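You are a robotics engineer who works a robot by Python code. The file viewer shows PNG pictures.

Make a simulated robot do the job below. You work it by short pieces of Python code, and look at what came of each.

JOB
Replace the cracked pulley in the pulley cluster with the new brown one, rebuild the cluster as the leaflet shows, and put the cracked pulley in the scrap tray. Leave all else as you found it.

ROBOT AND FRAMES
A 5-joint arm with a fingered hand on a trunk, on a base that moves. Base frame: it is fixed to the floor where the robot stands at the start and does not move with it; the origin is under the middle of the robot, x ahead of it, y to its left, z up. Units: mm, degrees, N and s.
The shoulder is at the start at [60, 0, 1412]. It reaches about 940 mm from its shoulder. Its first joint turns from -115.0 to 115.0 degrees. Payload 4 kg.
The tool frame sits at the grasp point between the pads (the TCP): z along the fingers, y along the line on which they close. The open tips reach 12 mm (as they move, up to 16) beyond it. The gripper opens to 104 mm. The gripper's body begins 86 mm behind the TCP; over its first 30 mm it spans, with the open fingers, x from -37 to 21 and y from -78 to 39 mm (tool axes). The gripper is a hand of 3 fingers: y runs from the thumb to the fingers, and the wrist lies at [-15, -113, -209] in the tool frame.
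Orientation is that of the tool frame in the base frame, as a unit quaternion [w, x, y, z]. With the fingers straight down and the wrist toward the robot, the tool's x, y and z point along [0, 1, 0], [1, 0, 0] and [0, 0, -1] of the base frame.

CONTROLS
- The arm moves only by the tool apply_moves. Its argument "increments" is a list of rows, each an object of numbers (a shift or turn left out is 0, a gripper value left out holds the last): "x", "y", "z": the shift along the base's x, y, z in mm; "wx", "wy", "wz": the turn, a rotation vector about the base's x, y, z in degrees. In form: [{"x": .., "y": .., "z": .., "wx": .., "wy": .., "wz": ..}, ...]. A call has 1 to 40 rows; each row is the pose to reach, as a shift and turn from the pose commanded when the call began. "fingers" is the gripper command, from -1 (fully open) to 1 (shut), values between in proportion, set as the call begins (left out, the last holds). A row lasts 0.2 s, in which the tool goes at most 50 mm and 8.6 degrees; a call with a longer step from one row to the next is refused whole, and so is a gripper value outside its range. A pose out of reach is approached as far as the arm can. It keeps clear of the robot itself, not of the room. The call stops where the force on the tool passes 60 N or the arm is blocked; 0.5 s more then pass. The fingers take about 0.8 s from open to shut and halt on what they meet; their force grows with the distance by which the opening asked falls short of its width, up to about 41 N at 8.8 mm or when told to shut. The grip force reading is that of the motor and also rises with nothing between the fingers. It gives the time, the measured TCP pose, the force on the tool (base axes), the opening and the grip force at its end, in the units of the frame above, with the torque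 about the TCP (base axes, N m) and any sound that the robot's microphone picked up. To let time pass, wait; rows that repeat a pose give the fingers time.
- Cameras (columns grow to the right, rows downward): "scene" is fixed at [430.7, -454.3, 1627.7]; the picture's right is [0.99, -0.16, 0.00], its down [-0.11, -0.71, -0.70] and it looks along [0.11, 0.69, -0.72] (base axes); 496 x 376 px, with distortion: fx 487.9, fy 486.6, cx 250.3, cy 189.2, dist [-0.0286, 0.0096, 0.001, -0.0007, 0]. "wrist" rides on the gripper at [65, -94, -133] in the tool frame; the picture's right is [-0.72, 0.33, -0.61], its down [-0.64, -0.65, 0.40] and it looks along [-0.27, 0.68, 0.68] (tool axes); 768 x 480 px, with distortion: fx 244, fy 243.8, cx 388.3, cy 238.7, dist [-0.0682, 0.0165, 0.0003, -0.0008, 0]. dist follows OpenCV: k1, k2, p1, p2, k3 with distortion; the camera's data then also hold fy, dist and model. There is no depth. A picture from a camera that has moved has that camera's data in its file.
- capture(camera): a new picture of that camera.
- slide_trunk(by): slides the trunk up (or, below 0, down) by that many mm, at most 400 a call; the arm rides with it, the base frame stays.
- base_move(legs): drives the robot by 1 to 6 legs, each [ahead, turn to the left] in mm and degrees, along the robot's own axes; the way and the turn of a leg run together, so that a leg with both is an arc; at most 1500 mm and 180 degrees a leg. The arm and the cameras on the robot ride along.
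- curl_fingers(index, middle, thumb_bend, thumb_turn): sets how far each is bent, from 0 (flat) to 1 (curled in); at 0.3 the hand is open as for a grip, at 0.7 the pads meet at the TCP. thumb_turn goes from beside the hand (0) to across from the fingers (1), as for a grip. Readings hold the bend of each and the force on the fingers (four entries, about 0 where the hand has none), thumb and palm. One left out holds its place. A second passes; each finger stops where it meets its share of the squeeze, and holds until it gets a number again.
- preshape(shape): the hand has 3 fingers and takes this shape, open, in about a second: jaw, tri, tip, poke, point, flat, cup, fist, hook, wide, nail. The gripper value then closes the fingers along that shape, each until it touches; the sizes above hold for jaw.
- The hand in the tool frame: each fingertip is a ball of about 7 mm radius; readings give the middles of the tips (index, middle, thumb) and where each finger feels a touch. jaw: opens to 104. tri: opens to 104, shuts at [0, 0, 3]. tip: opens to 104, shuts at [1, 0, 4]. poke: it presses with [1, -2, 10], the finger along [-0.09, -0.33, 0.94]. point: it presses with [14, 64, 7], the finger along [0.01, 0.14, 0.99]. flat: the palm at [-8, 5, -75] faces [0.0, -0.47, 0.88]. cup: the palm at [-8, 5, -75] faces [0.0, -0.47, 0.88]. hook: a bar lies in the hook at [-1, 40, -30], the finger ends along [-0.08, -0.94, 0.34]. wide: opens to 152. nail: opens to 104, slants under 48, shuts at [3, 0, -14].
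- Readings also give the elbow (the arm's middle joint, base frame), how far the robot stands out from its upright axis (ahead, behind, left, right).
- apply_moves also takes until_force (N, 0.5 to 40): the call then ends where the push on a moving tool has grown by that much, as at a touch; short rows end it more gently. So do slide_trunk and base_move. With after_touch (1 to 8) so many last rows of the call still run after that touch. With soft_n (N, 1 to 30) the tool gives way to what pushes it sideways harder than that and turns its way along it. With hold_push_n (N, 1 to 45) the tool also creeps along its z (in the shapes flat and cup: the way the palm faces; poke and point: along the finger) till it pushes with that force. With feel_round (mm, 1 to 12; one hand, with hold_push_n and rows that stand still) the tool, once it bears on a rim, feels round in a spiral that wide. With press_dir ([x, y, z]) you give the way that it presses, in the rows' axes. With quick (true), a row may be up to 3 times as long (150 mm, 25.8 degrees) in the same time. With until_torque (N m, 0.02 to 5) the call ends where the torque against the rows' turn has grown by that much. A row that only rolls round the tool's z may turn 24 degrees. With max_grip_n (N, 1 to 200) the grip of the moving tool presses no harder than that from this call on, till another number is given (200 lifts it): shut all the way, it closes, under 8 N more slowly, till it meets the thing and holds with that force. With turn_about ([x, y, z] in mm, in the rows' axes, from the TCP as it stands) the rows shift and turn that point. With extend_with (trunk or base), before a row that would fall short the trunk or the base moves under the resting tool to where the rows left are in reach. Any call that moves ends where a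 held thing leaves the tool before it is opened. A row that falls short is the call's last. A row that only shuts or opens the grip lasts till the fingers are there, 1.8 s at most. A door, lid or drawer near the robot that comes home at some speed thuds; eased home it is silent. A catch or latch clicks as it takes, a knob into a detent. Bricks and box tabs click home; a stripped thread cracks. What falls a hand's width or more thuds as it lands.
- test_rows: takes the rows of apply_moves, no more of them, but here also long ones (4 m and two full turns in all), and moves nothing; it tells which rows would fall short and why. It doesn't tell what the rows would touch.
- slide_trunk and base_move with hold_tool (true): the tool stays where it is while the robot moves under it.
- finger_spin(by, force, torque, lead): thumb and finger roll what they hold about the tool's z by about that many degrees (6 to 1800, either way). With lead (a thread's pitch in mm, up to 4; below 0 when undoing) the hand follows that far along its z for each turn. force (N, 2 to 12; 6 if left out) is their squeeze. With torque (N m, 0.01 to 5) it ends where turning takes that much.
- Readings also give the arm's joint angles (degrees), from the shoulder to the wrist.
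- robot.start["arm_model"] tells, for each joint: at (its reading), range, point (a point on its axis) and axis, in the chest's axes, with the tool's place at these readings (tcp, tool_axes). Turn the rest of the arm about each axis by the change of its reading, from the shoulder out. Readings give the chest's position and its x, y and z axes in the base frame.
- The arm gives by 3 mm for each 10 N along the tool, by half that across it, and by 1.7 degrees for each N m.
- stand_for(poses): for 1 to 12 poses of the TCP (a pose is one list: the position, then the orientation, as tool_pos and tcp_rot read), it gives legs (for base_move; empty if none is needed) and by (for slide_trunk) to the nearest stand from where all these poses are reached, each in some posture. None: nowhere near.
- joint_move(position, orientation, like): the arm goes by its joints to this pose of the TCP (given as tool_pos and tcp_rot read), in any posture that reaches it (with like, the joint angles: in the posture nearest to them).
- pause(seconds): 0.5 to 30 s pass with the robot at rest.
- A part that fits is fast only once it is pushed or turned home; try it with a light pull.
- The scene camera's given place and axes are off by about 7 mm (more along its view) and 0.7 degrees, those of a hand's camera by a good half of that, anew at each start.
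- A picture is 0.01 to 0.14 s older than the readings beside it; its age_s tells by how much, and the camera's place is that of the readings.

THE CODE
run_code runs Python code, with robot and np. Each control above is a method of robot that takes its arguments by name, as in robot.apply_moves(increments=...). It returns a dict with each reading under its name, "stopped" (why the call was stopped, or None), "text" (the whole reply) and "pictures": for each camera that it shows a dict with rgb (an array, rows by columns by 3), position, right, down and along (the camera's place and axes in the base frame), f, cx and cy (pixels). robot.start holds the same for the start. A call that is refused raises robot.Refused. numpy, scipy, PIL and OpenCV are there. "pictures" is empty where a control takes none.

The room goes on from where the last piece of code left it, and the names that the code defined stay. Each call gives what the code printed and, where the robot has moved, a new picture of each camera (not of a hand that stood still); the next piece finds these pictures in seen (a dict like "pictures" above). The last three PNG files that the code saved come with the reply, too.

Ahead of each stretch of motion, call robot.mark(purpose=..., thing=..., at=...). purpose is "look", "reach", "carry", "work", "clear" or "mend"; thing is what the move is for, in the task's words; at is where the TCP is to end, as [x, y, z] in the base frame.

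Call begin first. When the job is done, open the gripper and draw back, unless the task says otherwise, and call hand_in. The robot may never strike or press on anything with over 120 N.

Request:
begin()

```text
The code runs in /workdir/runs/start0.
t: 0.0
tool_pos: [389.1, -200.8, 1020.4]
tcp_rot: [-0.002, 0.883, 0.469, 0.003]
force: [-0.3, 0.1, 0.1]
wrist_torque: [0.0, 0.0, 0.02]
finger_gap: 103.7
grasp_force: 0.1
shape: jaw
bend: [0.3, 0.3, 0.3, 0.97]
finger forces: [0.0, 0.0, 0.0, 0.1, 0.1, 0.0]
fingertips: [[5.5, 57.8, 3.2], [-11.1, 59.5, 4.1], [-0.4, -59.1, 2.1]]
joint angles: [33.5, 53.4, 0.0, 136.4, 0.0, -46.8, 0.7]
elbow: [305.4, -163.1, 1585.0]
trunk travel left (down, up): [-925.0, 65.0]
robot x, y, heading: [1.4, 1.9, -0.2]
stands out: [452.0, 286.0, 326.0, 326.0]
chest position: [0.5, 0.5, 1412.3]
chest axes: [[1.0, 0.0, 0.0], [0.0, 1.0, 0.0], [0.0, 0.0, 1.0]]
at 0 s; pictures: scene, wrist
```

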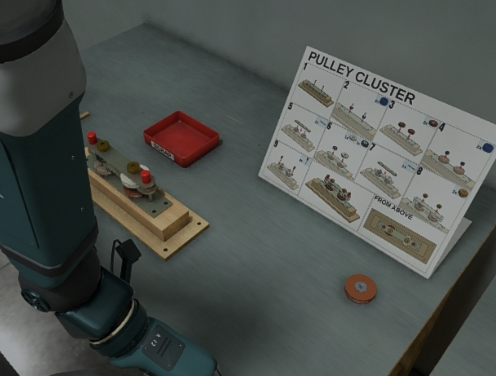

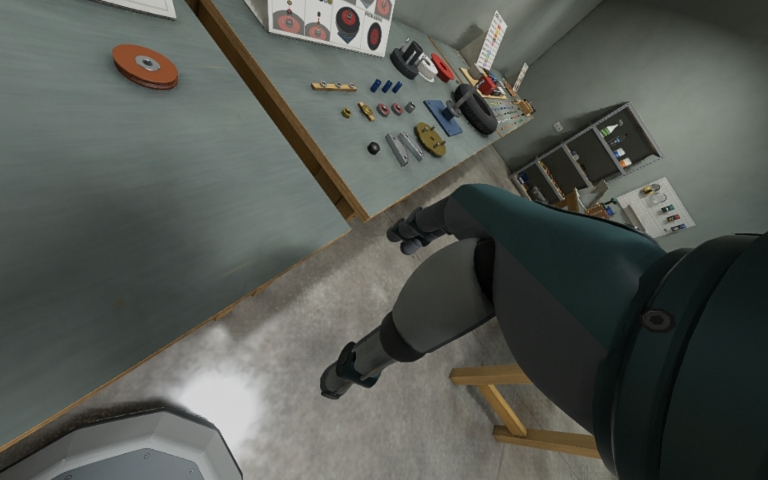

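```python
import numpy as np, cv2, json
from PIL import Image
s=robot.start
print({k:(v if k not in('pictures','text') else None) for k,v in s.items()})
for k,p in s['pictures'].items():
    print(k,{a:(b if a!='rgb' else b.shape) for a,b in p.items()})
def crop(p,x0,y0,x1,y1,sc,name):
    im=Image.fromarray(p['rgb'] if isinstance(p,dict) else p).crop((x0,y0,x1,y1)).resize((int((x1-x0)*sc),int((y1-y0)*sc)),Image.LANCZOS); im.save(name)
sp=s['pictures']['scene']
crop(sp,250,35,496,290,5,'a.png')
crop(sp,70,95,230,270,6,'b.png')
```

```text
{'stopped': None, 'text': None, 't': 0.0, 'tool_pos': [389.1, -200.8, 1020.4], 'tcp_rot': [-0.002, 0.883, 0.469, 0.003], 'force': [-0.3, 0.1, 0.1], 'wrist_torque': [0.0, 0.0, 0.02], 'finger_gap': 103.7, 'grasp_force': 0.1, 'shape': 'jaw', 'bend': [0.3, 0.3, 0.3, 0.97], 'finger forces': [0.0, 0.0, 0.0, 0.1, 0.1, 0.0], 'fingertips': [[5.5, 57.8, 3.2], [-11.1, 59.5, 4.1], [-0.4, -59.1, 2.1]], 'joint angles': [33.5, 53.4, 0.0, 136.4, 0.0, -46.8, 0.7], 'elbow': [305.4, -163.1, 1585.0], 'trunk travel left (down, up)': [-925.0, 65.0], 'robot x, y, heading': [1.4, 1.9, -0.2], 'stands out': [452.0, 286.0, 326.0, 326.0], 'chest position': [0.5, 0.5, 1412.3], 'chest axes': [[1.0, 0.0, 0.0], [0.0, 1.0, 0.0], [0.0, 0.0, 1.0]], 'pictures': None, 'arm_model': {'at': [33.55, 53.39, 0.0, 136.41, 0.0, -46.8, 0.68], 'range': [[-112.0, 112.0], [-18.0, 155.0], [0.0, 0.0], [2.0, 147.0], [0.0, 0.0], [-115.0, 115.0], [-172.0, 172.0]], 'point': [[60.0, 0.0, -99.9], [60.0, 0.0, 0.1], [128.1, -45.2, 60.8], [305.6, -162.9, 172.4], [320.2, -172.6, 54.3], [286.0, -149.9, -183.4], [321.1, -173.1, -239.3]], 'axis': [[0.0, 0.0, -1.0], [0.5527, 0.8334, 0.0], [0.0, 0.0, 0.0], [0.5527, 0.8334, 0.0], [0.0, 0.0, 0.0], [0.5527, 0.8334, 0.0], [0.5016, -0.3326, -0.7986]], 'slides':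 [False, False, False, False, False, False, False], 'tcp': [389.2, -199.7, -392.5], 'tool_axes': [[0.5605, 0.8281, 0.0071], [0.8282, -0.5605, 0.0], [0.004, 0.0059, -1.0]]}}
scene {'position': array([ 430.7, -454.3, 1627.7]), 'right': array([ 0.9871, -0.1601,  0.    ]), 'down': array([-0.1145, -0.7061, -0.6988]), 'along': array([ 0.1118,  0.6898, -0.7154]), 'f': 487.9, 'cx': 250.3, 'cy': 189.2, 'fy': 486.6, 'dist': array([-0.0286,  0.0096,  0.001 , -0.0007,  0.    ]), 'model': 'radial', 'age_s': 0.1, 'rgb': (376, 496, 3)}
wrist {'position': array([ 346.2,  -95.7, 1153. ]), 'right': array([-0.1354, -0.7826,  0.6077]), 'down': array([-0.8976, -0.1629, -0.4097]), 'along': array([ 0.4196, -0.6008, -0.6804]), 'f': 244.0, 'cx': 388.3, 'cy': 238.7, 'fy': 243.8, 'dist': array([-0.0682,  0.0165,  0.0003, -0.0008,  0.    ]), 'model': 'radial', 'age_s': 0.045, 'rgb': (480, 768, 3)}
at 0 s; pictures: a.png, b.png
```

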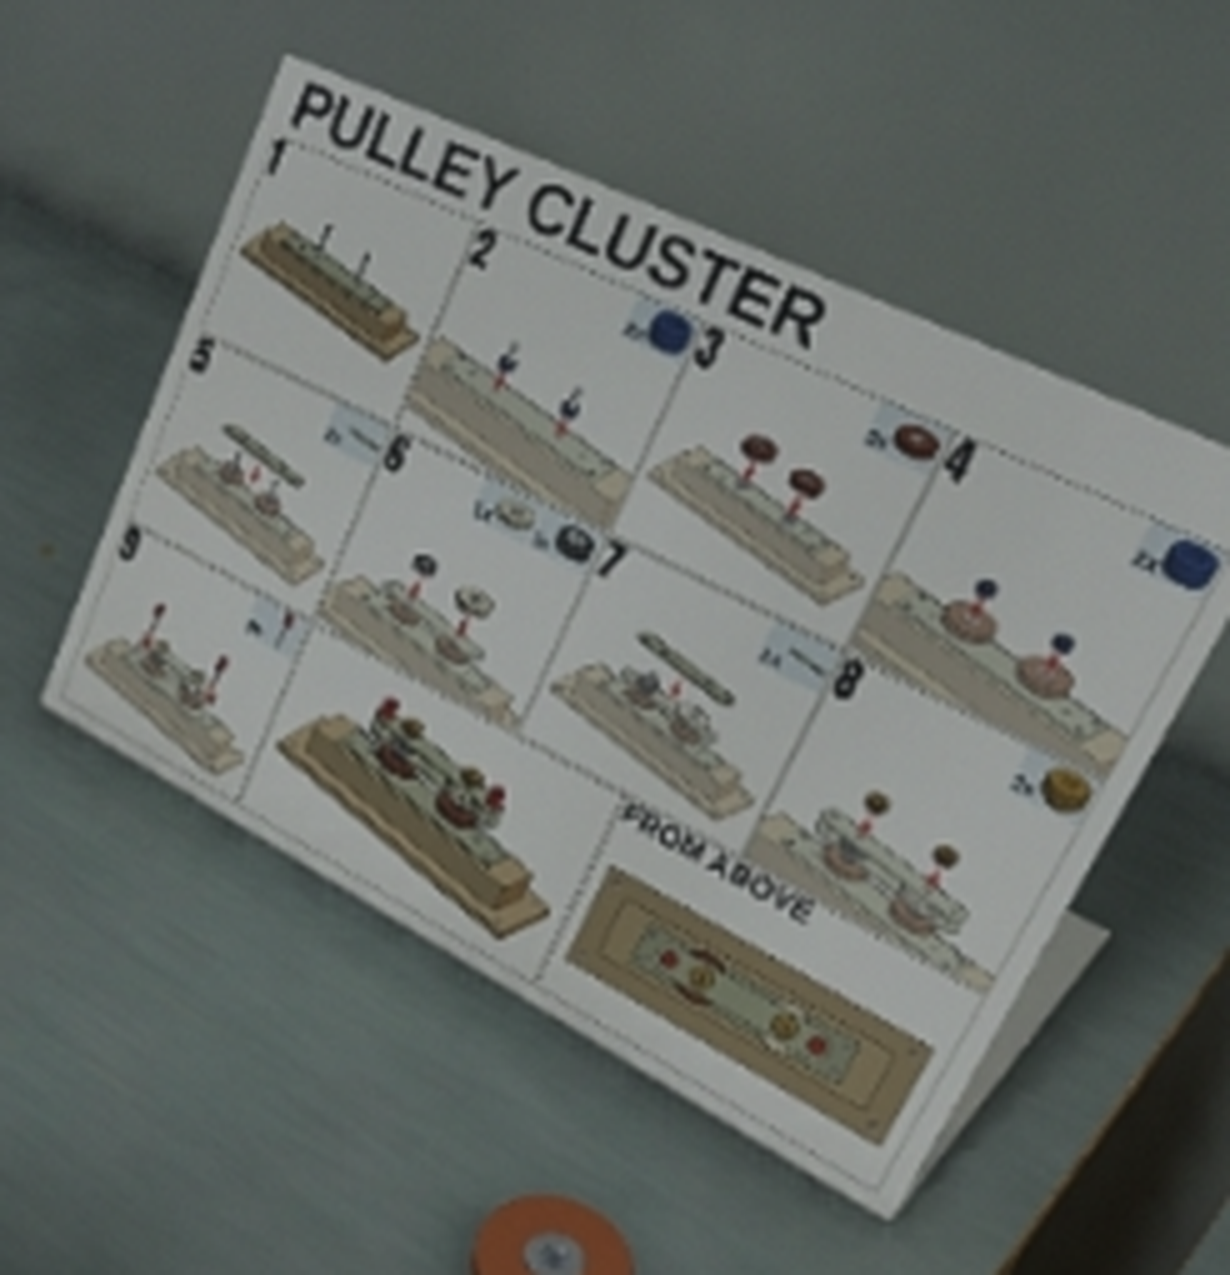

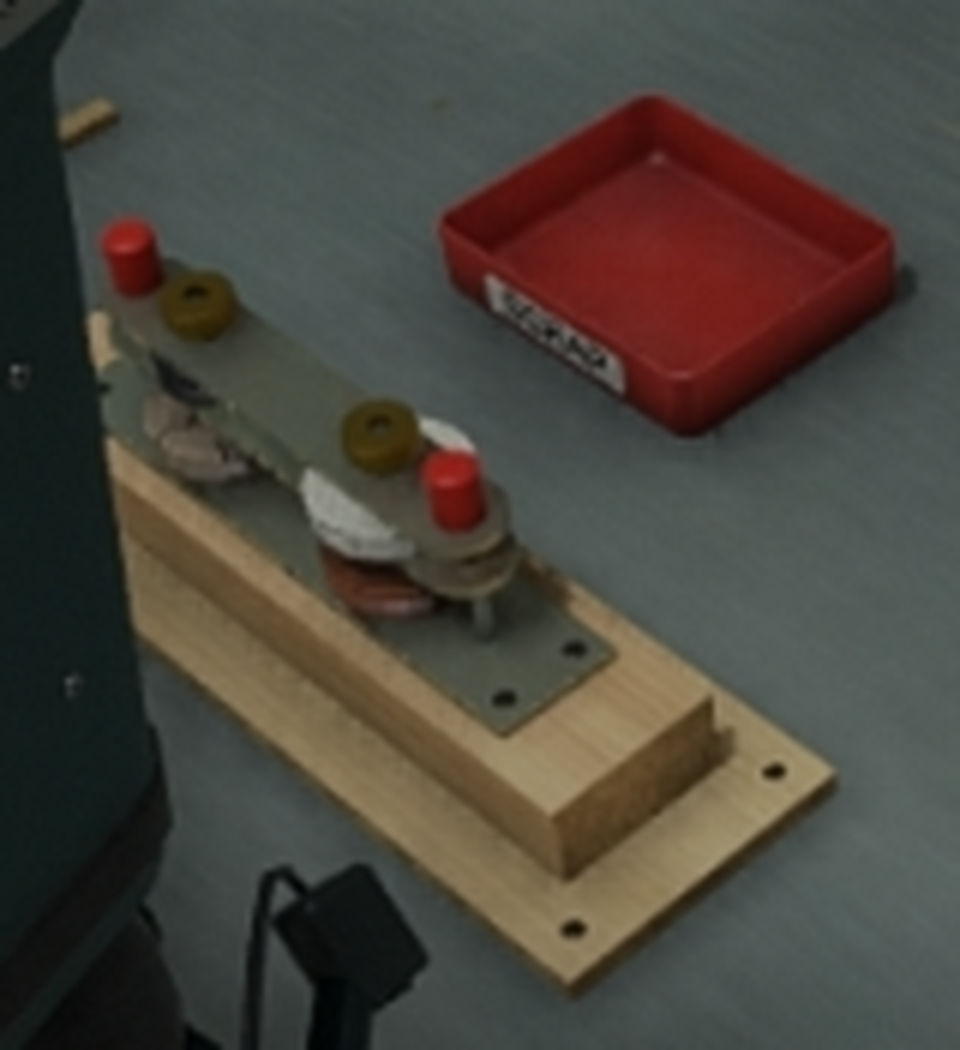

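```python
from scipy.spatial.transform import Rotation as Rot
def K(p): return np.array([[p['f'],0,p['cx']],[0,p['fy'],p['cy']],[0,0,1.]])
def Rc(p):
    M=np.array([p['right'],p['down'],p['along']]); u,_,v=np.linalg.svd(M); return u@v
def ray(p,u,v):
    n=cv2.undistortPointsIter(np.array([[[u,v]]],float),K(p),np.array(p['dist']),None,None,(3,100,1e-9))[0,0]
    d=Rc(p).T@np.array([n[0],n[1],1]); return np.array(p['position'],float),d/np.linalg.norm(d)
def onz(p,u,v,z):
    o,d=ray(p,u,v); return o+d*(z-o[2])/d[2]
def proj(p,X):
    X=np.atleast_2d(np.array(X,float)); Xc=(X-p['position'])@Rc(p).T
    return cv2.projectPoints(Xc,np.zeros(3),np.zeros(3),K(p),np.array(p['dist']))[0][:,0]
def tri(obs):
    A=np.zeros((3,3));b=np.zeros(3);rs=[]
    for p,u,v in obs:
        o,d=ray(p,u,v);M=np.eye(3)-np.outer(d,d);A+=M;b+=M@o;rs.append((o,M))
    X=np.linalg.solve(A,b);return X,[round(float(np.linalg.norm(M@(X-o))),1) for o,M in rs]
np.set_printoptions(precision=1,suppress=True)
wp=s['pictures']['wrist']
print(tri([(sp,361,286.5),(wp,147,63)]))
crop(wp,90,0,250,110,6,'a.png')
crop(sp,330,260,400,320,12,'b.png')
print(robot.start['text'])
```

```text
(array([712.9,   6.9, 858.6]), [0.8, 0.8])
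t: 0.0
tool_pos: [389.1, -200.8, 1020.4]
tcp_rot: [-0.002, 0.883, 0.469, 0.003]
force: [-0.3, 0.1, 0.1]
wrist_torque: [0.0, 0.0, 0.02]
finger_gap: 103.7
grasp_force: 0.1
shape: jaw
bend: [0.3, 0.3, 0.3, 0.97]
finger forces: [0.0, 0.0, 0.0, 0.1, 0.1, 0.0]
fingertips: [[5.5, 57.8, 3.2], [-11.1, 59.5, 4.1], [-0.4, -59.1, 2.1]]
joint angles: [33.5, 53.4, 0.0, 136.4, 0.0, -46.8, 0.7]
elbow: [305.4, -163.1, 1585.0]
trunk travel left (down, up): [-925.0, 65.0]
robot x, y, heading: [1.4, 1.9, -0.2]
stands out: [452.0, 286.0, 326.0, 326.0]
chest position: [0.5, 0.5, 1412.3]
chest axes: [[1.0, 0.0, 0.0], [0.0, 1.0, 0.0], [0.0, 0.0, 1.0]]
at 0 s; pictures: a.png, b.png
```

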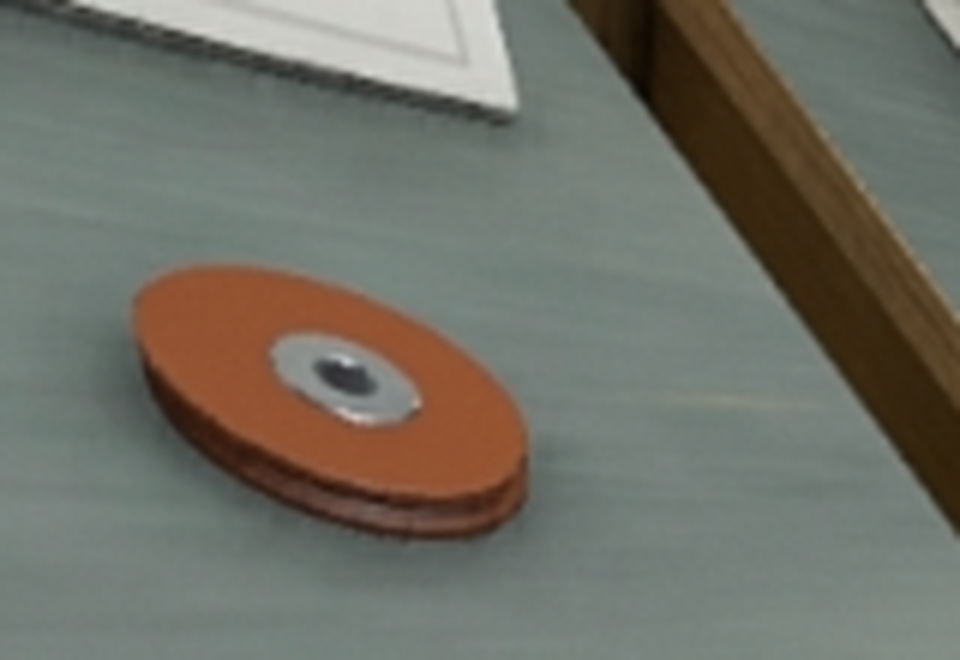

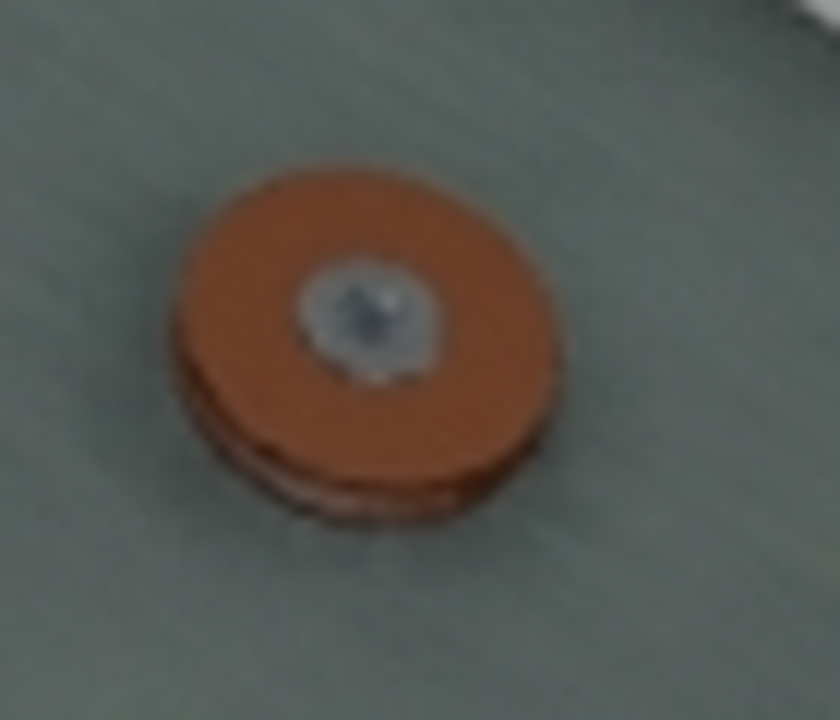

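```python
def c6(x,y): return (70+x/6,95+y/6)
for n,(x,y),z in [('board c1',(572,985),853),('board c2',(835,772),853),('block c1',(555,818),885),('block c2',(712,698),885),('plate c1',(503,735),888),('plate c2',(615,655),888),('pinR foot',(484,638),888),
  ('pinR top',(452,468),960),('pinL top',(128,238),960),('nutR',(380,425),950),('nutL',(197,293),950),('tray1',(440,225),870),('tray2',(655,97),870),('tray3',(895,235),870),('tray4',(683,378),870),('stick',(110,108),850)]:
    print(n,onz(sp,*c6(x,y),z))
for n,(u,v) in [('leafL',(258.5,176)),('leafR',(428,279)),('leafback',(472,221)),('tableedge',(390,372)),('tableedge',(494,240)),('far corner',(145,25)),('e',(75,53))]: print(n,onz(sp,u,v,845))
for (u,v) in [(351,231),(0,447),(190,3),(200,325)]: print(onz(wp,u,v,845))
```

```text
board c1 [357.9 130.7 853. ]
board c2 [451.5 207.4 853. ]
block c1 [358.1 175.  885. ]
block c2 [412.7 219.6 885. ]
plate c1 [342.5 211.4 888. ]
plate c2 [381.4 242.  888. ]
pinR foot [337.1 257.3 888. ]
pinR top [337.2 267.2 960. ]
pinL top [223.3 407.2 960. ]
nutR [311.8 303.4 950. ]
nutL [246.7 384.4 950. ]
tray1 [321.3 511.  870. ]
tray2 [413.3 584.2 870. ]
tray3 [504.3 474.5 870. ]
tray4 [413.4 401.1 870. ]
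stick [175.2 642.9 850. ]
leafL [578.5 339.5 845. ]
leafR [849.4   9.3 845. ]
leafback [1002.2  132.1  845. ]
tableedge [ 712.9 -152.9  845. ]
tableedge [1022.9   76.8  845. ]
far corner [ 327.2 1123.2  845. ]
e [110.  974.5 845. ]
[ 536.  -288.5  845. ]
[323.5 -13.9 845. ]
[923.6   2.6 845. ]
[ 392.2 -103.   845. ]
at 0 s; pictures: none, as the robot has not moved
```

```python
am=s['arm_model']
AX=np.array(am['axis']);PT=np.array(am['point']);AT=np.array(am['at'])
def orth(M):
    u,_,v=np.linalg.svd(M);return u@v
R0=orth(np.array(am['tool_axes']).T);T0=np.array(am['tcp'])
def fk(q):
    R=R0.copy();T=T0.copy()
    for i in range(6,-1,-1):
        if np.linalg.norm(AX[i])<.5: continue
        r=Rot.from_rotvec(AX[i]/np.linalg.norm(AX[i])*np.radians(q[i]-AT[i])).as_matrix()
        R=r@R;T=PT[i]+r@(T-PT[i])
    return T,R
q=AT.copy();q[0]=0;q[6]=0
T,R=fk(q);print(T,np.round(R,4).tolist())
# reach with tool down: sum of pitch const
S=AT[1]+AT[3]+AT[5]
res={}
for j2 in np.arange(-18,155,1.):
    for j4 in np.arange(2,147.1,1.):
        j6=S-j2-j4
        if abs(j6)>115: continue
        T,R=fk([0,j2,0,j4,0,j6,0]);k=int(round(T[2]/40))*40
        r=T[0]-60
        a=res.setdefault(k,[1e9,-1e9]);a[0]=min(a[0],r);a[1]=max(a[1],r)
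for k in sorted(res):
    if -640<k<-150: print(k,np.round(res[k]))
print('stool',onz(wp,455,376,0),onz(wp,497,434,0),'base',onz(wp,160,410,300),onz(wp,215,425,300),onz(wp,65,432,300))
caps=[robot.capture(camera='scene') for i in range(8)]
print(caps[0].keys())
avg=np.mean([c['pictures']['scene']['rgb'].astype(float) for c in caps],0)
av=np.clip(avg*1.4,0,255).astype(np.uint8)
crop(av,75,120,185,230,10,'a.png')
H=cv2.getPerspectiveTransform(np.float32([[307,46],[515,130],[428,279],[258.5,176]]),np.float32([[0,0],[1400,0],[1400,1000],[0,1000]]))
Image.fromarray(cv2.warpPerspective(av,H,(1400,1000),flags=cv2.INTER_CUBIC)).save('b.png')
```

```text
[ 444.6   15.1 -392.6] [[-0.0, 1.0, 0.0], [1.0, 0.0, -0.0], [-0.0, 0.0, -1.0]]
-600 [-62. 704.]
-560 [ -3. 726.]
-520 [ 38. 748.]
-480 [ 66. 764.]
-440 [212. 779.]
-400 [284. 789.]
-360 [324. 798.]
-320 [350. 805.]
-280 [367. 809.]
-240 [378. 811.]
-200 [381. 811.]
-160 [374. 810.]
stool [  134.6 -1508.7     0. ] [ -276.9 -1817.5     0. ] base [282.7 -64.5 300. ] [ 226.8 -179.4  300. ] [279.6  69.5 300. ]
dict_keys(['stopped', 'text', 'taken', 'pictures'])
at 0 s; pictures: a.png, b.png
```

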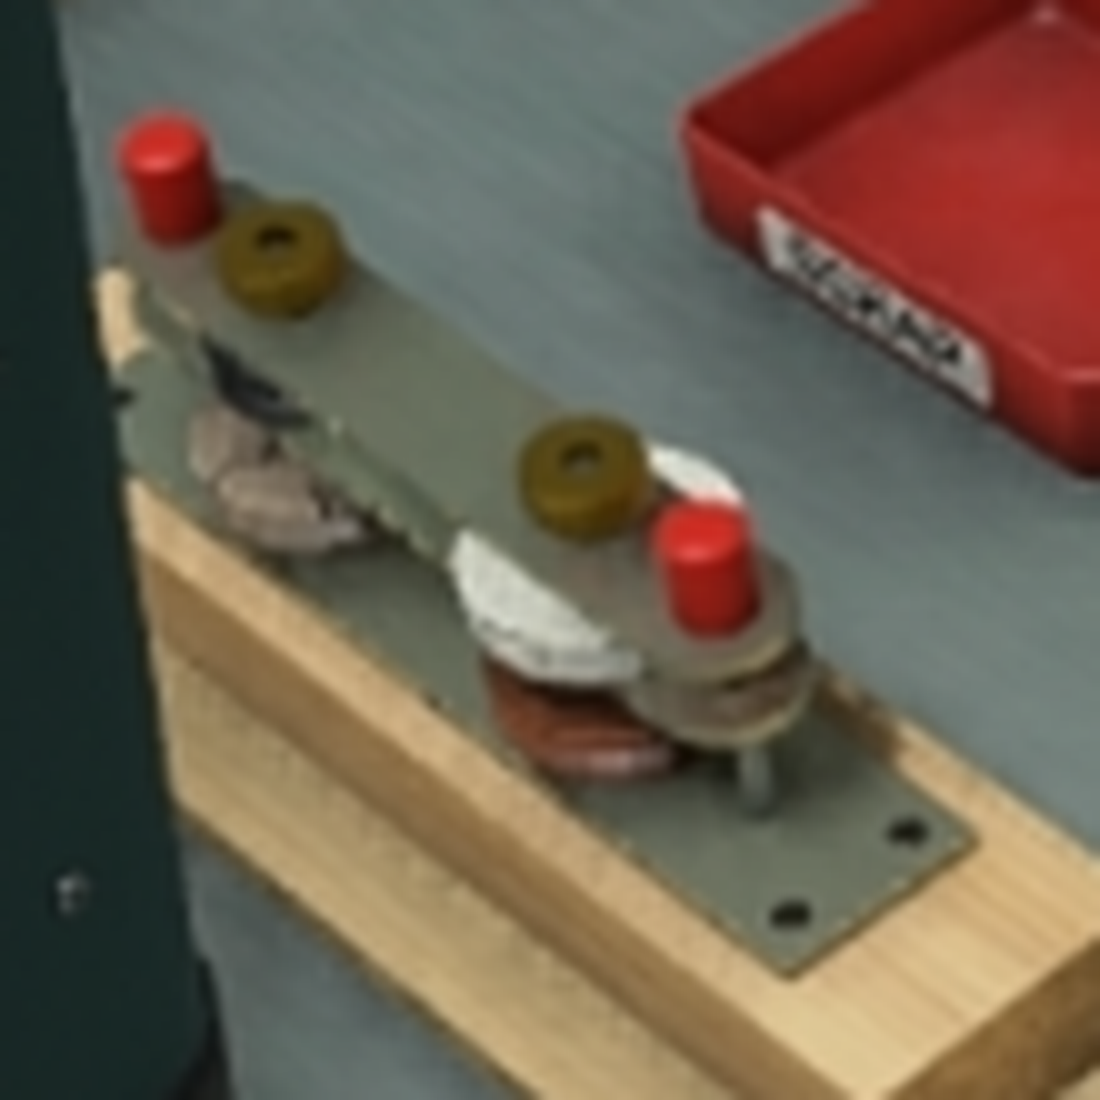

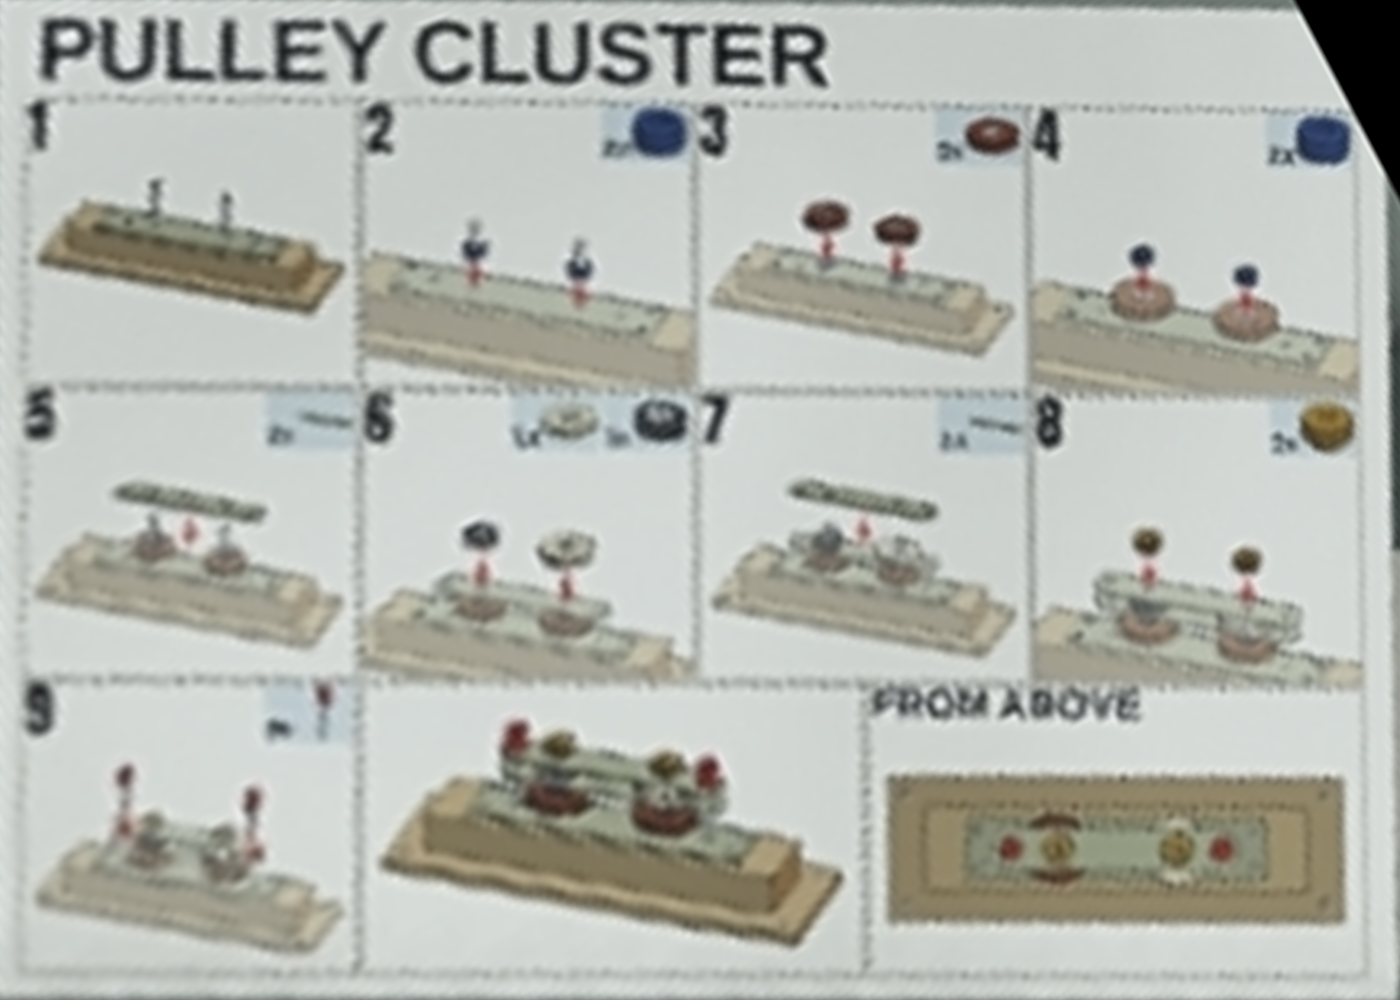

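```python
def c10(x,y): return (75+x/10-.5,120+y/10-.5)
def c6(x,y): return (70+x/6-.5,95+y/6-.5)
def ang(a,b): return np.degrees(np.arctan2(*(b-a)[1::-1]))
print('board',ang(onz(sp,*c6(572,985),853),onz(sp,*c6(137,625),853))-90)
print('block',ang(onz(sp,*c6(555,818),883),onz(sp,*c10(128,515),883))-90)
pR=onz(sp,*c10(702,535),966);pL=onz(sp,*c10(163,148),966);print(pR,pL,ang(pR,pL)-90,np.linalg.norm(pR-pL))
nR=onz(sp,*c10(582,460),953);nL=onz(sp,*c10(280,240),953);print(nR,nL,ang(nR,nL)-90,np.linalg.norm(nR-nL))
print(onz(sp,*c10(757,805),886))
C=(pR+pL)/2;th=np.radians(38.6);n=np.array([np.cos(th),np.sin(th)]);t=np.array([-n[1],n[0]])
def sim(legs):
    P=np.array([1.4,1.9]);h=np.radians(-.2)
    for a,tn in legs:
        tn=np.radians(tn);ch=a*(np.sinc(tn/2/np.pi));P=P+ch*np.array([np.cos(h+tn/2),np.sin(h+tn/2)]);h+=tn
    S=P+60*np.array([np.cos(h),np.sin(h)]);return P,S,(C[:2]-S)@n,(C[:2]-S)@t,np.linalg.norm(S-[713,7])
for L in ([[-90,0],[55,70]],[[-85,0],[45,70]],[[-80,0],[40,70]]): print(L,sim(L))
```

```text
board 38.7126386343773
block 38.371388467343934
[336.8 261.  966. ] [223.9 400.9 966. ] 38.88106333133561 179.83388944575648
[311.1 301.3 953. ] [246.7 381.9 953. ] 38.59009646896553 103.12505142648952
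[335.9 263.2 886. ]
[[-90, 0], [55, 70]] (array([-46.2,  31.7]), array([-25.5,  88. ]), np.float64(390.5926399937625), np.float64(-0.9357171591876418), np.float64(742.903875357057))
[[-85, 0], [45, 70]] (array([-48.9,  26.3]), array([-28.2,  82.6]), np.float64(396.0648809017993), np.float64(1.5750182049719383), np.float64(745.0331814773056))
[[-80, 0], [40, 70]] (array([-47.8,  23.6]), array([-27. ,  79.9]), np.float64(396.8526564434891), np.float64(4.396895415462871), np.float64(743.6249469043819))
at 0 s; pictures: none, as the robot has not moved
```

```python
L=[[-70,0],[25,66]];print(sim(L))
robot.mark(purpose='reach',thing='pulley cluster',at=[270,290,1020])
r=robot.base_move(legs=L)
print(r['text'])
```

```text
(array([-48.7,  15. ]), array([-24.1,  69.7]), np.float64(400.97235177701396), np.float64(14.218569536161905), np.float64(739.7926643923041))
t: 4.0
tool_pos: [294.0, 282.3, 1020.6]
tcp_rot: [-0.003, 0.49, 0.872, 0.001]
force: [0.2, -0.2, -0.1]
wrist_torque: [-0.01, 0.0, -0.02]
finger_gap: 103.7
grasp_force: 0.0
shape: jaw
bend: [0.3, 0.3, 0.3, 0.97]
finger forces: [0.0, 0.0, 0.0, 0.0, 0.1, 0.0]
fingertips: [[5.5, 57.8, 3.2], [-11.1, 59.5, 4.1], [-0.4, -59.1, 2.1]]
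joint angles: [33.6, 53.4, 0.0, 136.3, 0.0, -46.7, 0.6]
elbow: [223.4, 222.0, 1586.7]
trunk travel left (down, up): [-925.0, 65.0]
robot x, y, heading: [-48.5, 8.6, 65.4]
stands out: [452.0, 286.0, 326.0, 326.0]
chest position: [-51.0, 12.0, 1411.7]
chest axes: [[0.417, 0.9089, 0.0003], [-0.9089, 0.417, 0.0001], [0.0, -0.0004, 1.0]]
at 4 s; pictures: scene, wrist
```

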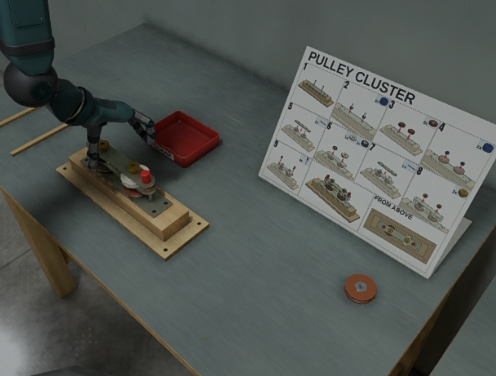

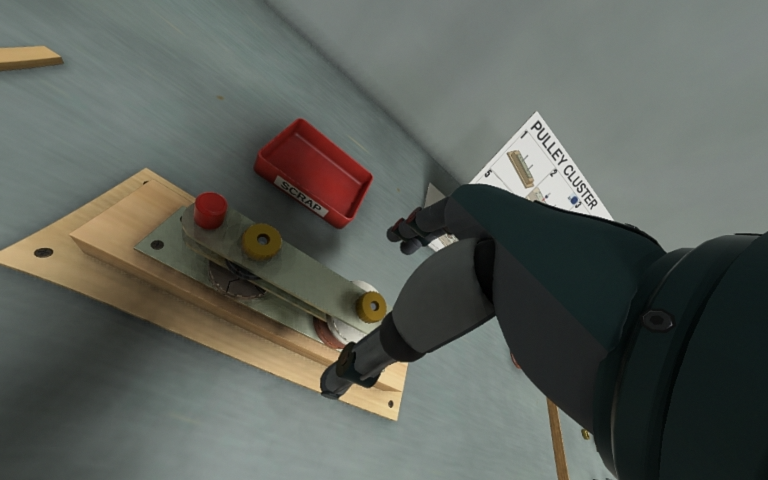

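```python
def avgcap(cam,n=6):
    cs=[robot.capture(camera=cam)['pictures'][cam] for i in range(n)]
    p=dict(cs[-1]);p['rgb']=np.clip(np.mean([c['rgb'].astype(float) for c in cs],0),0,255).astype(np.uint8)
    for k in('position','right','down','along'): p[k]=np.mean([c[k] for c in cs],0)
    return p
def crop(p,x0,y0,x1,y1,sc,name,g=1.3):
    a=p['rgb'] if isinstance(p,dict) else p
    a=(255*np.clip(a/255.*g,0,1)**.85).astype(np.uint8)
    Image.fromarray(a).crop((x0,y0,x1,y1)).resize((int((x1-x0)*sc),int((y1-y0)*sc)),Image.BICUBIC).save(name)
W1=avgcap('wrist');S1=avgcap('scene')
print({k:v for k,v in W1.items() if k!='rgb'})
crop(W1,160,180,400,360,6,'a.png')
crop(S1,0,80,220,270,6,'b.png')
```

```text
{'position': array([ 180.1,  286.5, 1154.4]), 'right': array([ 0.7, -0.4,  0.6]), 'down': array([-0.2, -0.9, -0.4]), 'along': array([ 0.7,  0.1, -0.7]), 'f': 244.0, 'cx': 388.3, 'cy': 238.7, 'fy': 243.8, 'dist': array([-0.1,  0. ,  0. , -0. ,  0. ]), 'model': 'radial', 'age_s': 0.04}
at 4 s; pictures: a.png, b.png
```

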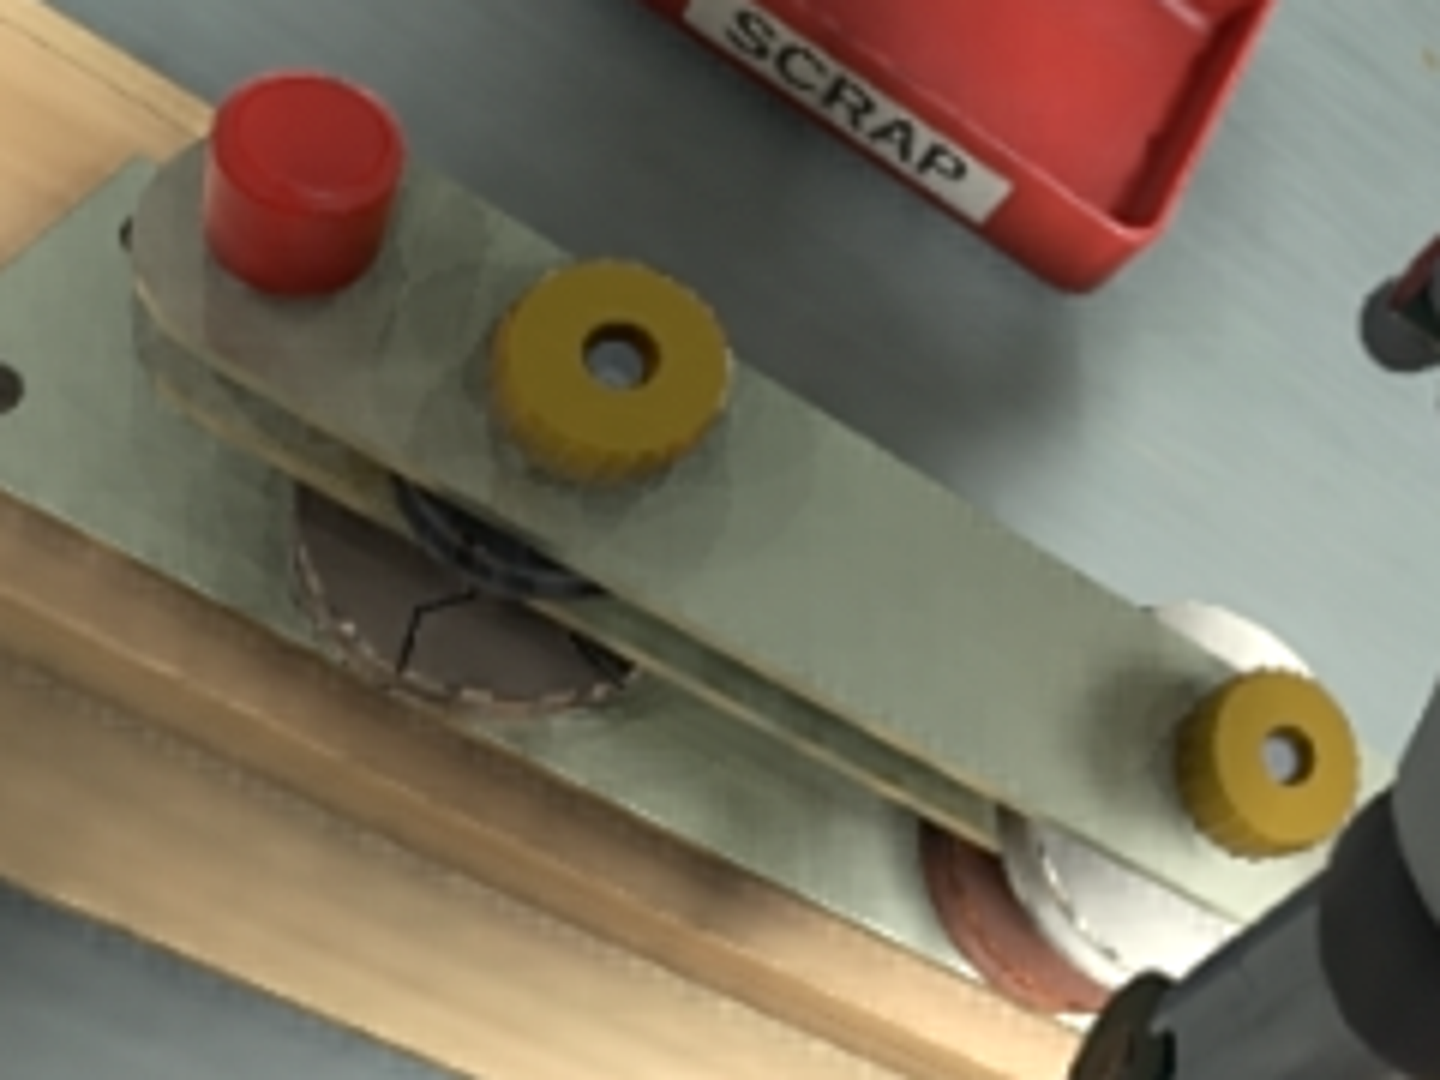

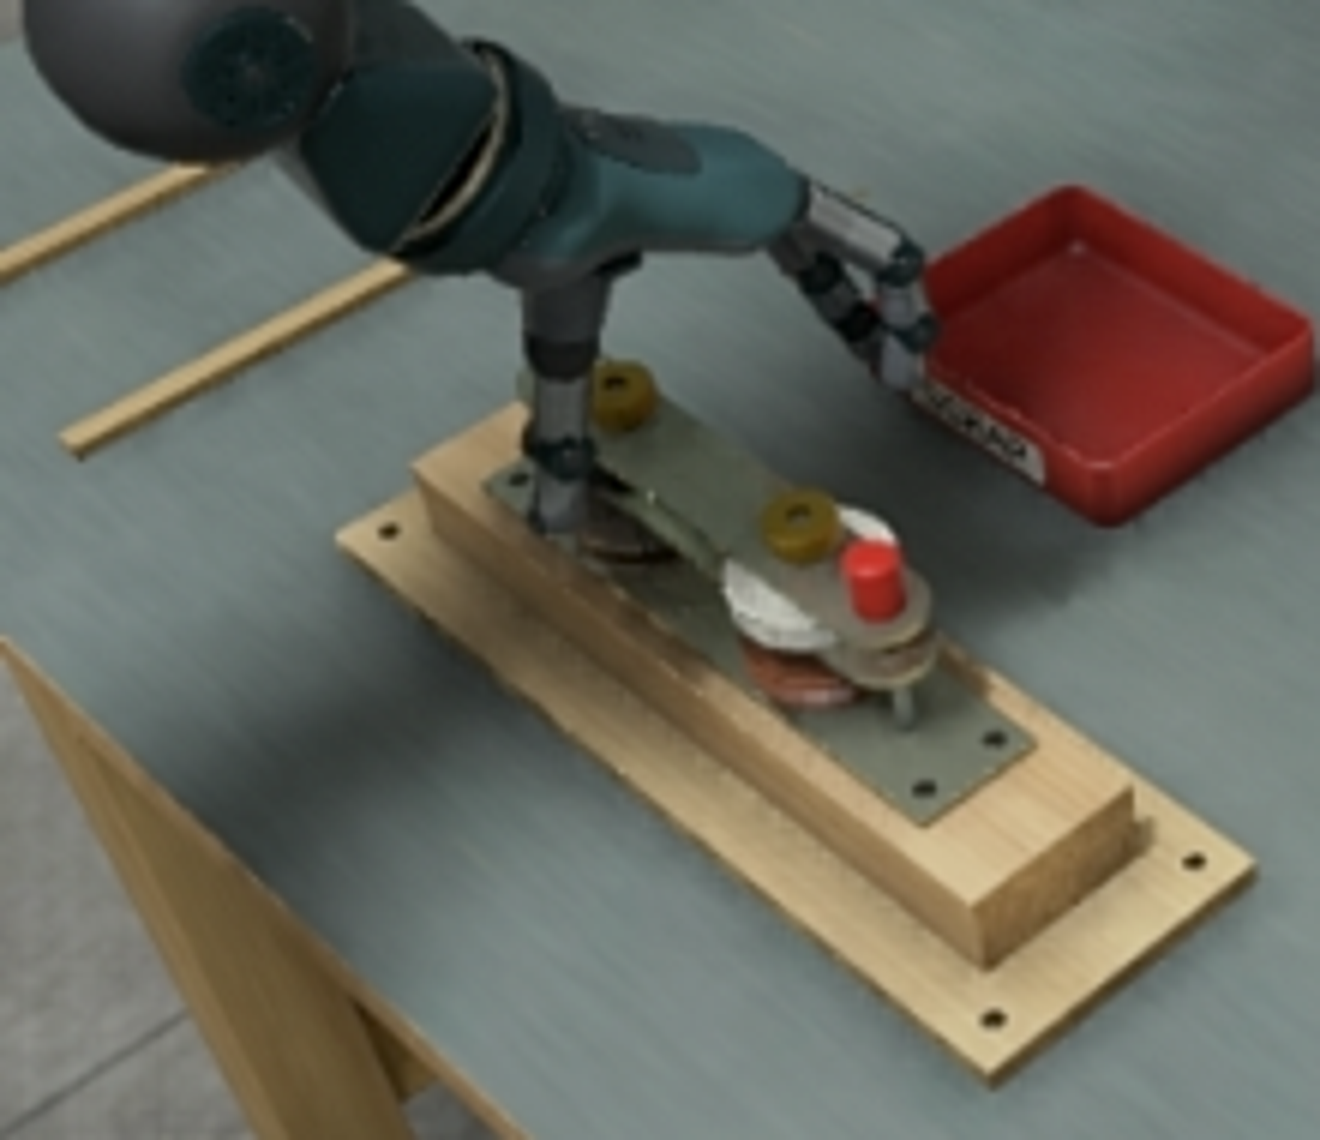

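```python
crop(W1,0,150,200,290,7,'a.png',1.0)
crop(W1,300,330,430,430,8,'b.png',1.0)
def w6(x,y): return (160+x/6-.5,180+y/6-.5)
def s6(x,y): return (x/6-.5,80+y/6-.5)
print('nutL',tri([(W1,*w6(621,356)),(sp,*c10(280,240))]))
print('nutR',tri([(W1,*w6(1286,755)),(sp,*c10(582,460))]))
print('pinL',tri([(W1,*w6(306,140)),(sp,*c10(163,148))]))
print('scr bl',tri([(W1,43.5,252),(S1,*s6(388,530))]))
print('scr br',tri([(W1,390.5,404),(S1,*s6(992,1018))]))
print('scr pl',tri([(W1,157,244),(S1,*s6(518,481))]))
print('tray',tri([(W1,*w6(1150,232)),(S1,*s6(1105,465))]))
print('stick',tri([(W1,62,57),(sp,*c6(118,116))]))
```

```text
nutL (array([251. , 354. , 973.5]), [2.2, 2.2])
nutR (array([314.1, 269.5, 979. ]), [2.5, 2.5])
pinL (array([225.6, 388.9, 974. ]), [1.5, 1.5])
scr bl (array([132.3, 427.4, 855.3]), [4.1, 4.1])
scr br (array([355.3, 140.9, 867.3]), [4.8, 4.8])
scr pl (array([195.2, 398.8, 896.8]), [2.6, 2.6])
tray (array([413.4, 385.9, 886.1]), [0.3, 0.3])
stick (array([170.9, 675.8, 827.7]), [3.6, 3.6])
at 4 s; pictures: a.png, b.png
```

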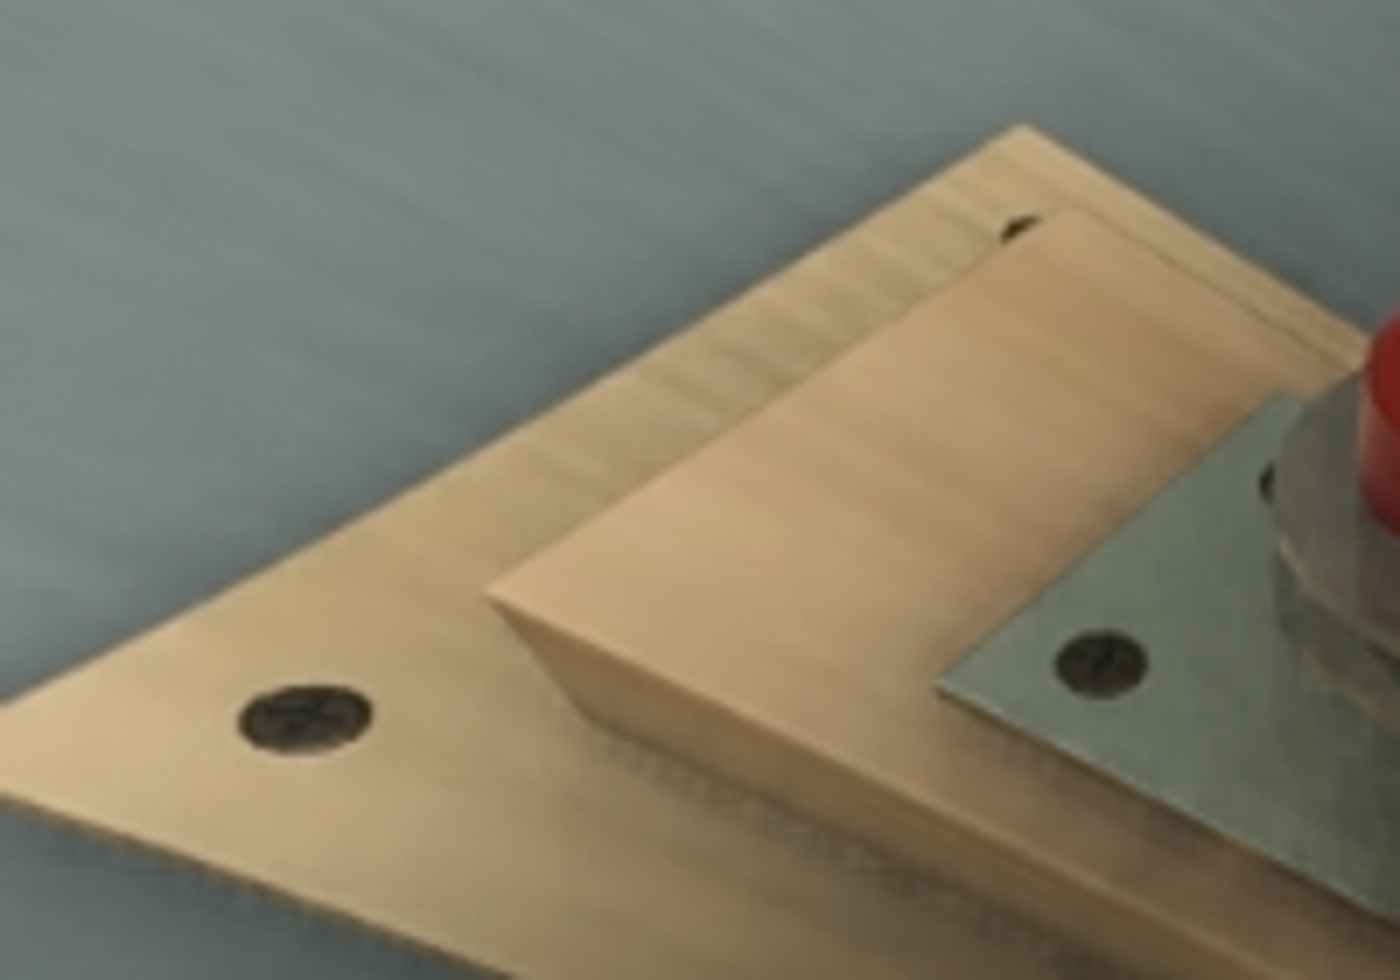

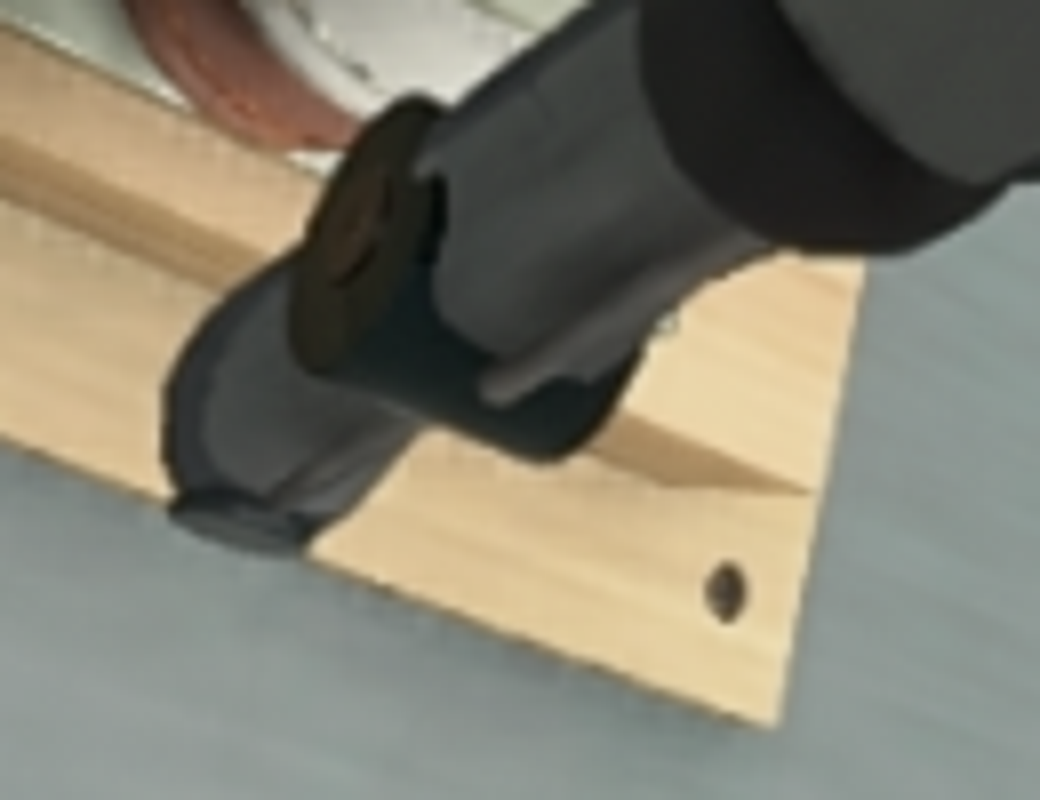

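```python
def Rq(q): return Rot.from_quat([q[1],q[2],q[3],q[0]]).as_matrix()
def pose(r): return np.array(r['tool_pos'],float),Rq(r['tcp_rot'])
def mount(p,r):
    T,R=pose(r);return R.T@(p['position']-T),Rc(p)@R
print(mount(wp,s)[0],np.round(mount(wp,s)[1],4).tolist());print(mount(W1,r)[0],np.round(mount(W1,r)[1],4).tolist())
r1=r
T,R=pose(r)
tips=np.array(r['fingertips'])@R.T+T
def overlay(p,X,box,sc,name,rad=7,g=1.6):
    x0,y0,x1,y1=box;crop(p,x0,y0,x1,y1,sc,name,g);im=cv2.imread(name)
    for x in X:
        u,v=proj(p,x)[0];d=np.linalg.norm(x-p['position'])
        cv2.circle(im,(int((u+.5-x0)*sc),int((v+.5-y0)*sc)),max(2,int(rad*p['f']/d*sc)),(0,255,0),1)
    cv2.imwrite(name,im)
overlay(W1,tips,(300,190,470,420),5,'a.png')
overlay(S1,tips,(70,110,180,190),10,'b.png')
for uv in [(11,154),(68,124),(89,114),(0,125),(38,107)]: print(onz(S1,*uv,855))
```

```text
[  64.   -94.5 -132.1] [[-0.7198, 0.3256, -0.6131], [-0.6404, -0.6522, 0.4056], [-0.2678, 0.6846, 0.678]]
[  63.6  -95.3 -133.3] [[-0.7204, 0.324, -0.6132], [-0.6393, -0.6529, 0.4061], [-0.2688, 0.6846, 0.6775]]
[  4.2 499.8 855. ]
[128.5 596.7 855. ]
[178.9 631.1 855. ]
[-44.4 621.6 855. ]
[ 41.5 685.6 855. ]
at 4 s; pictures: a.png, b.png
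```

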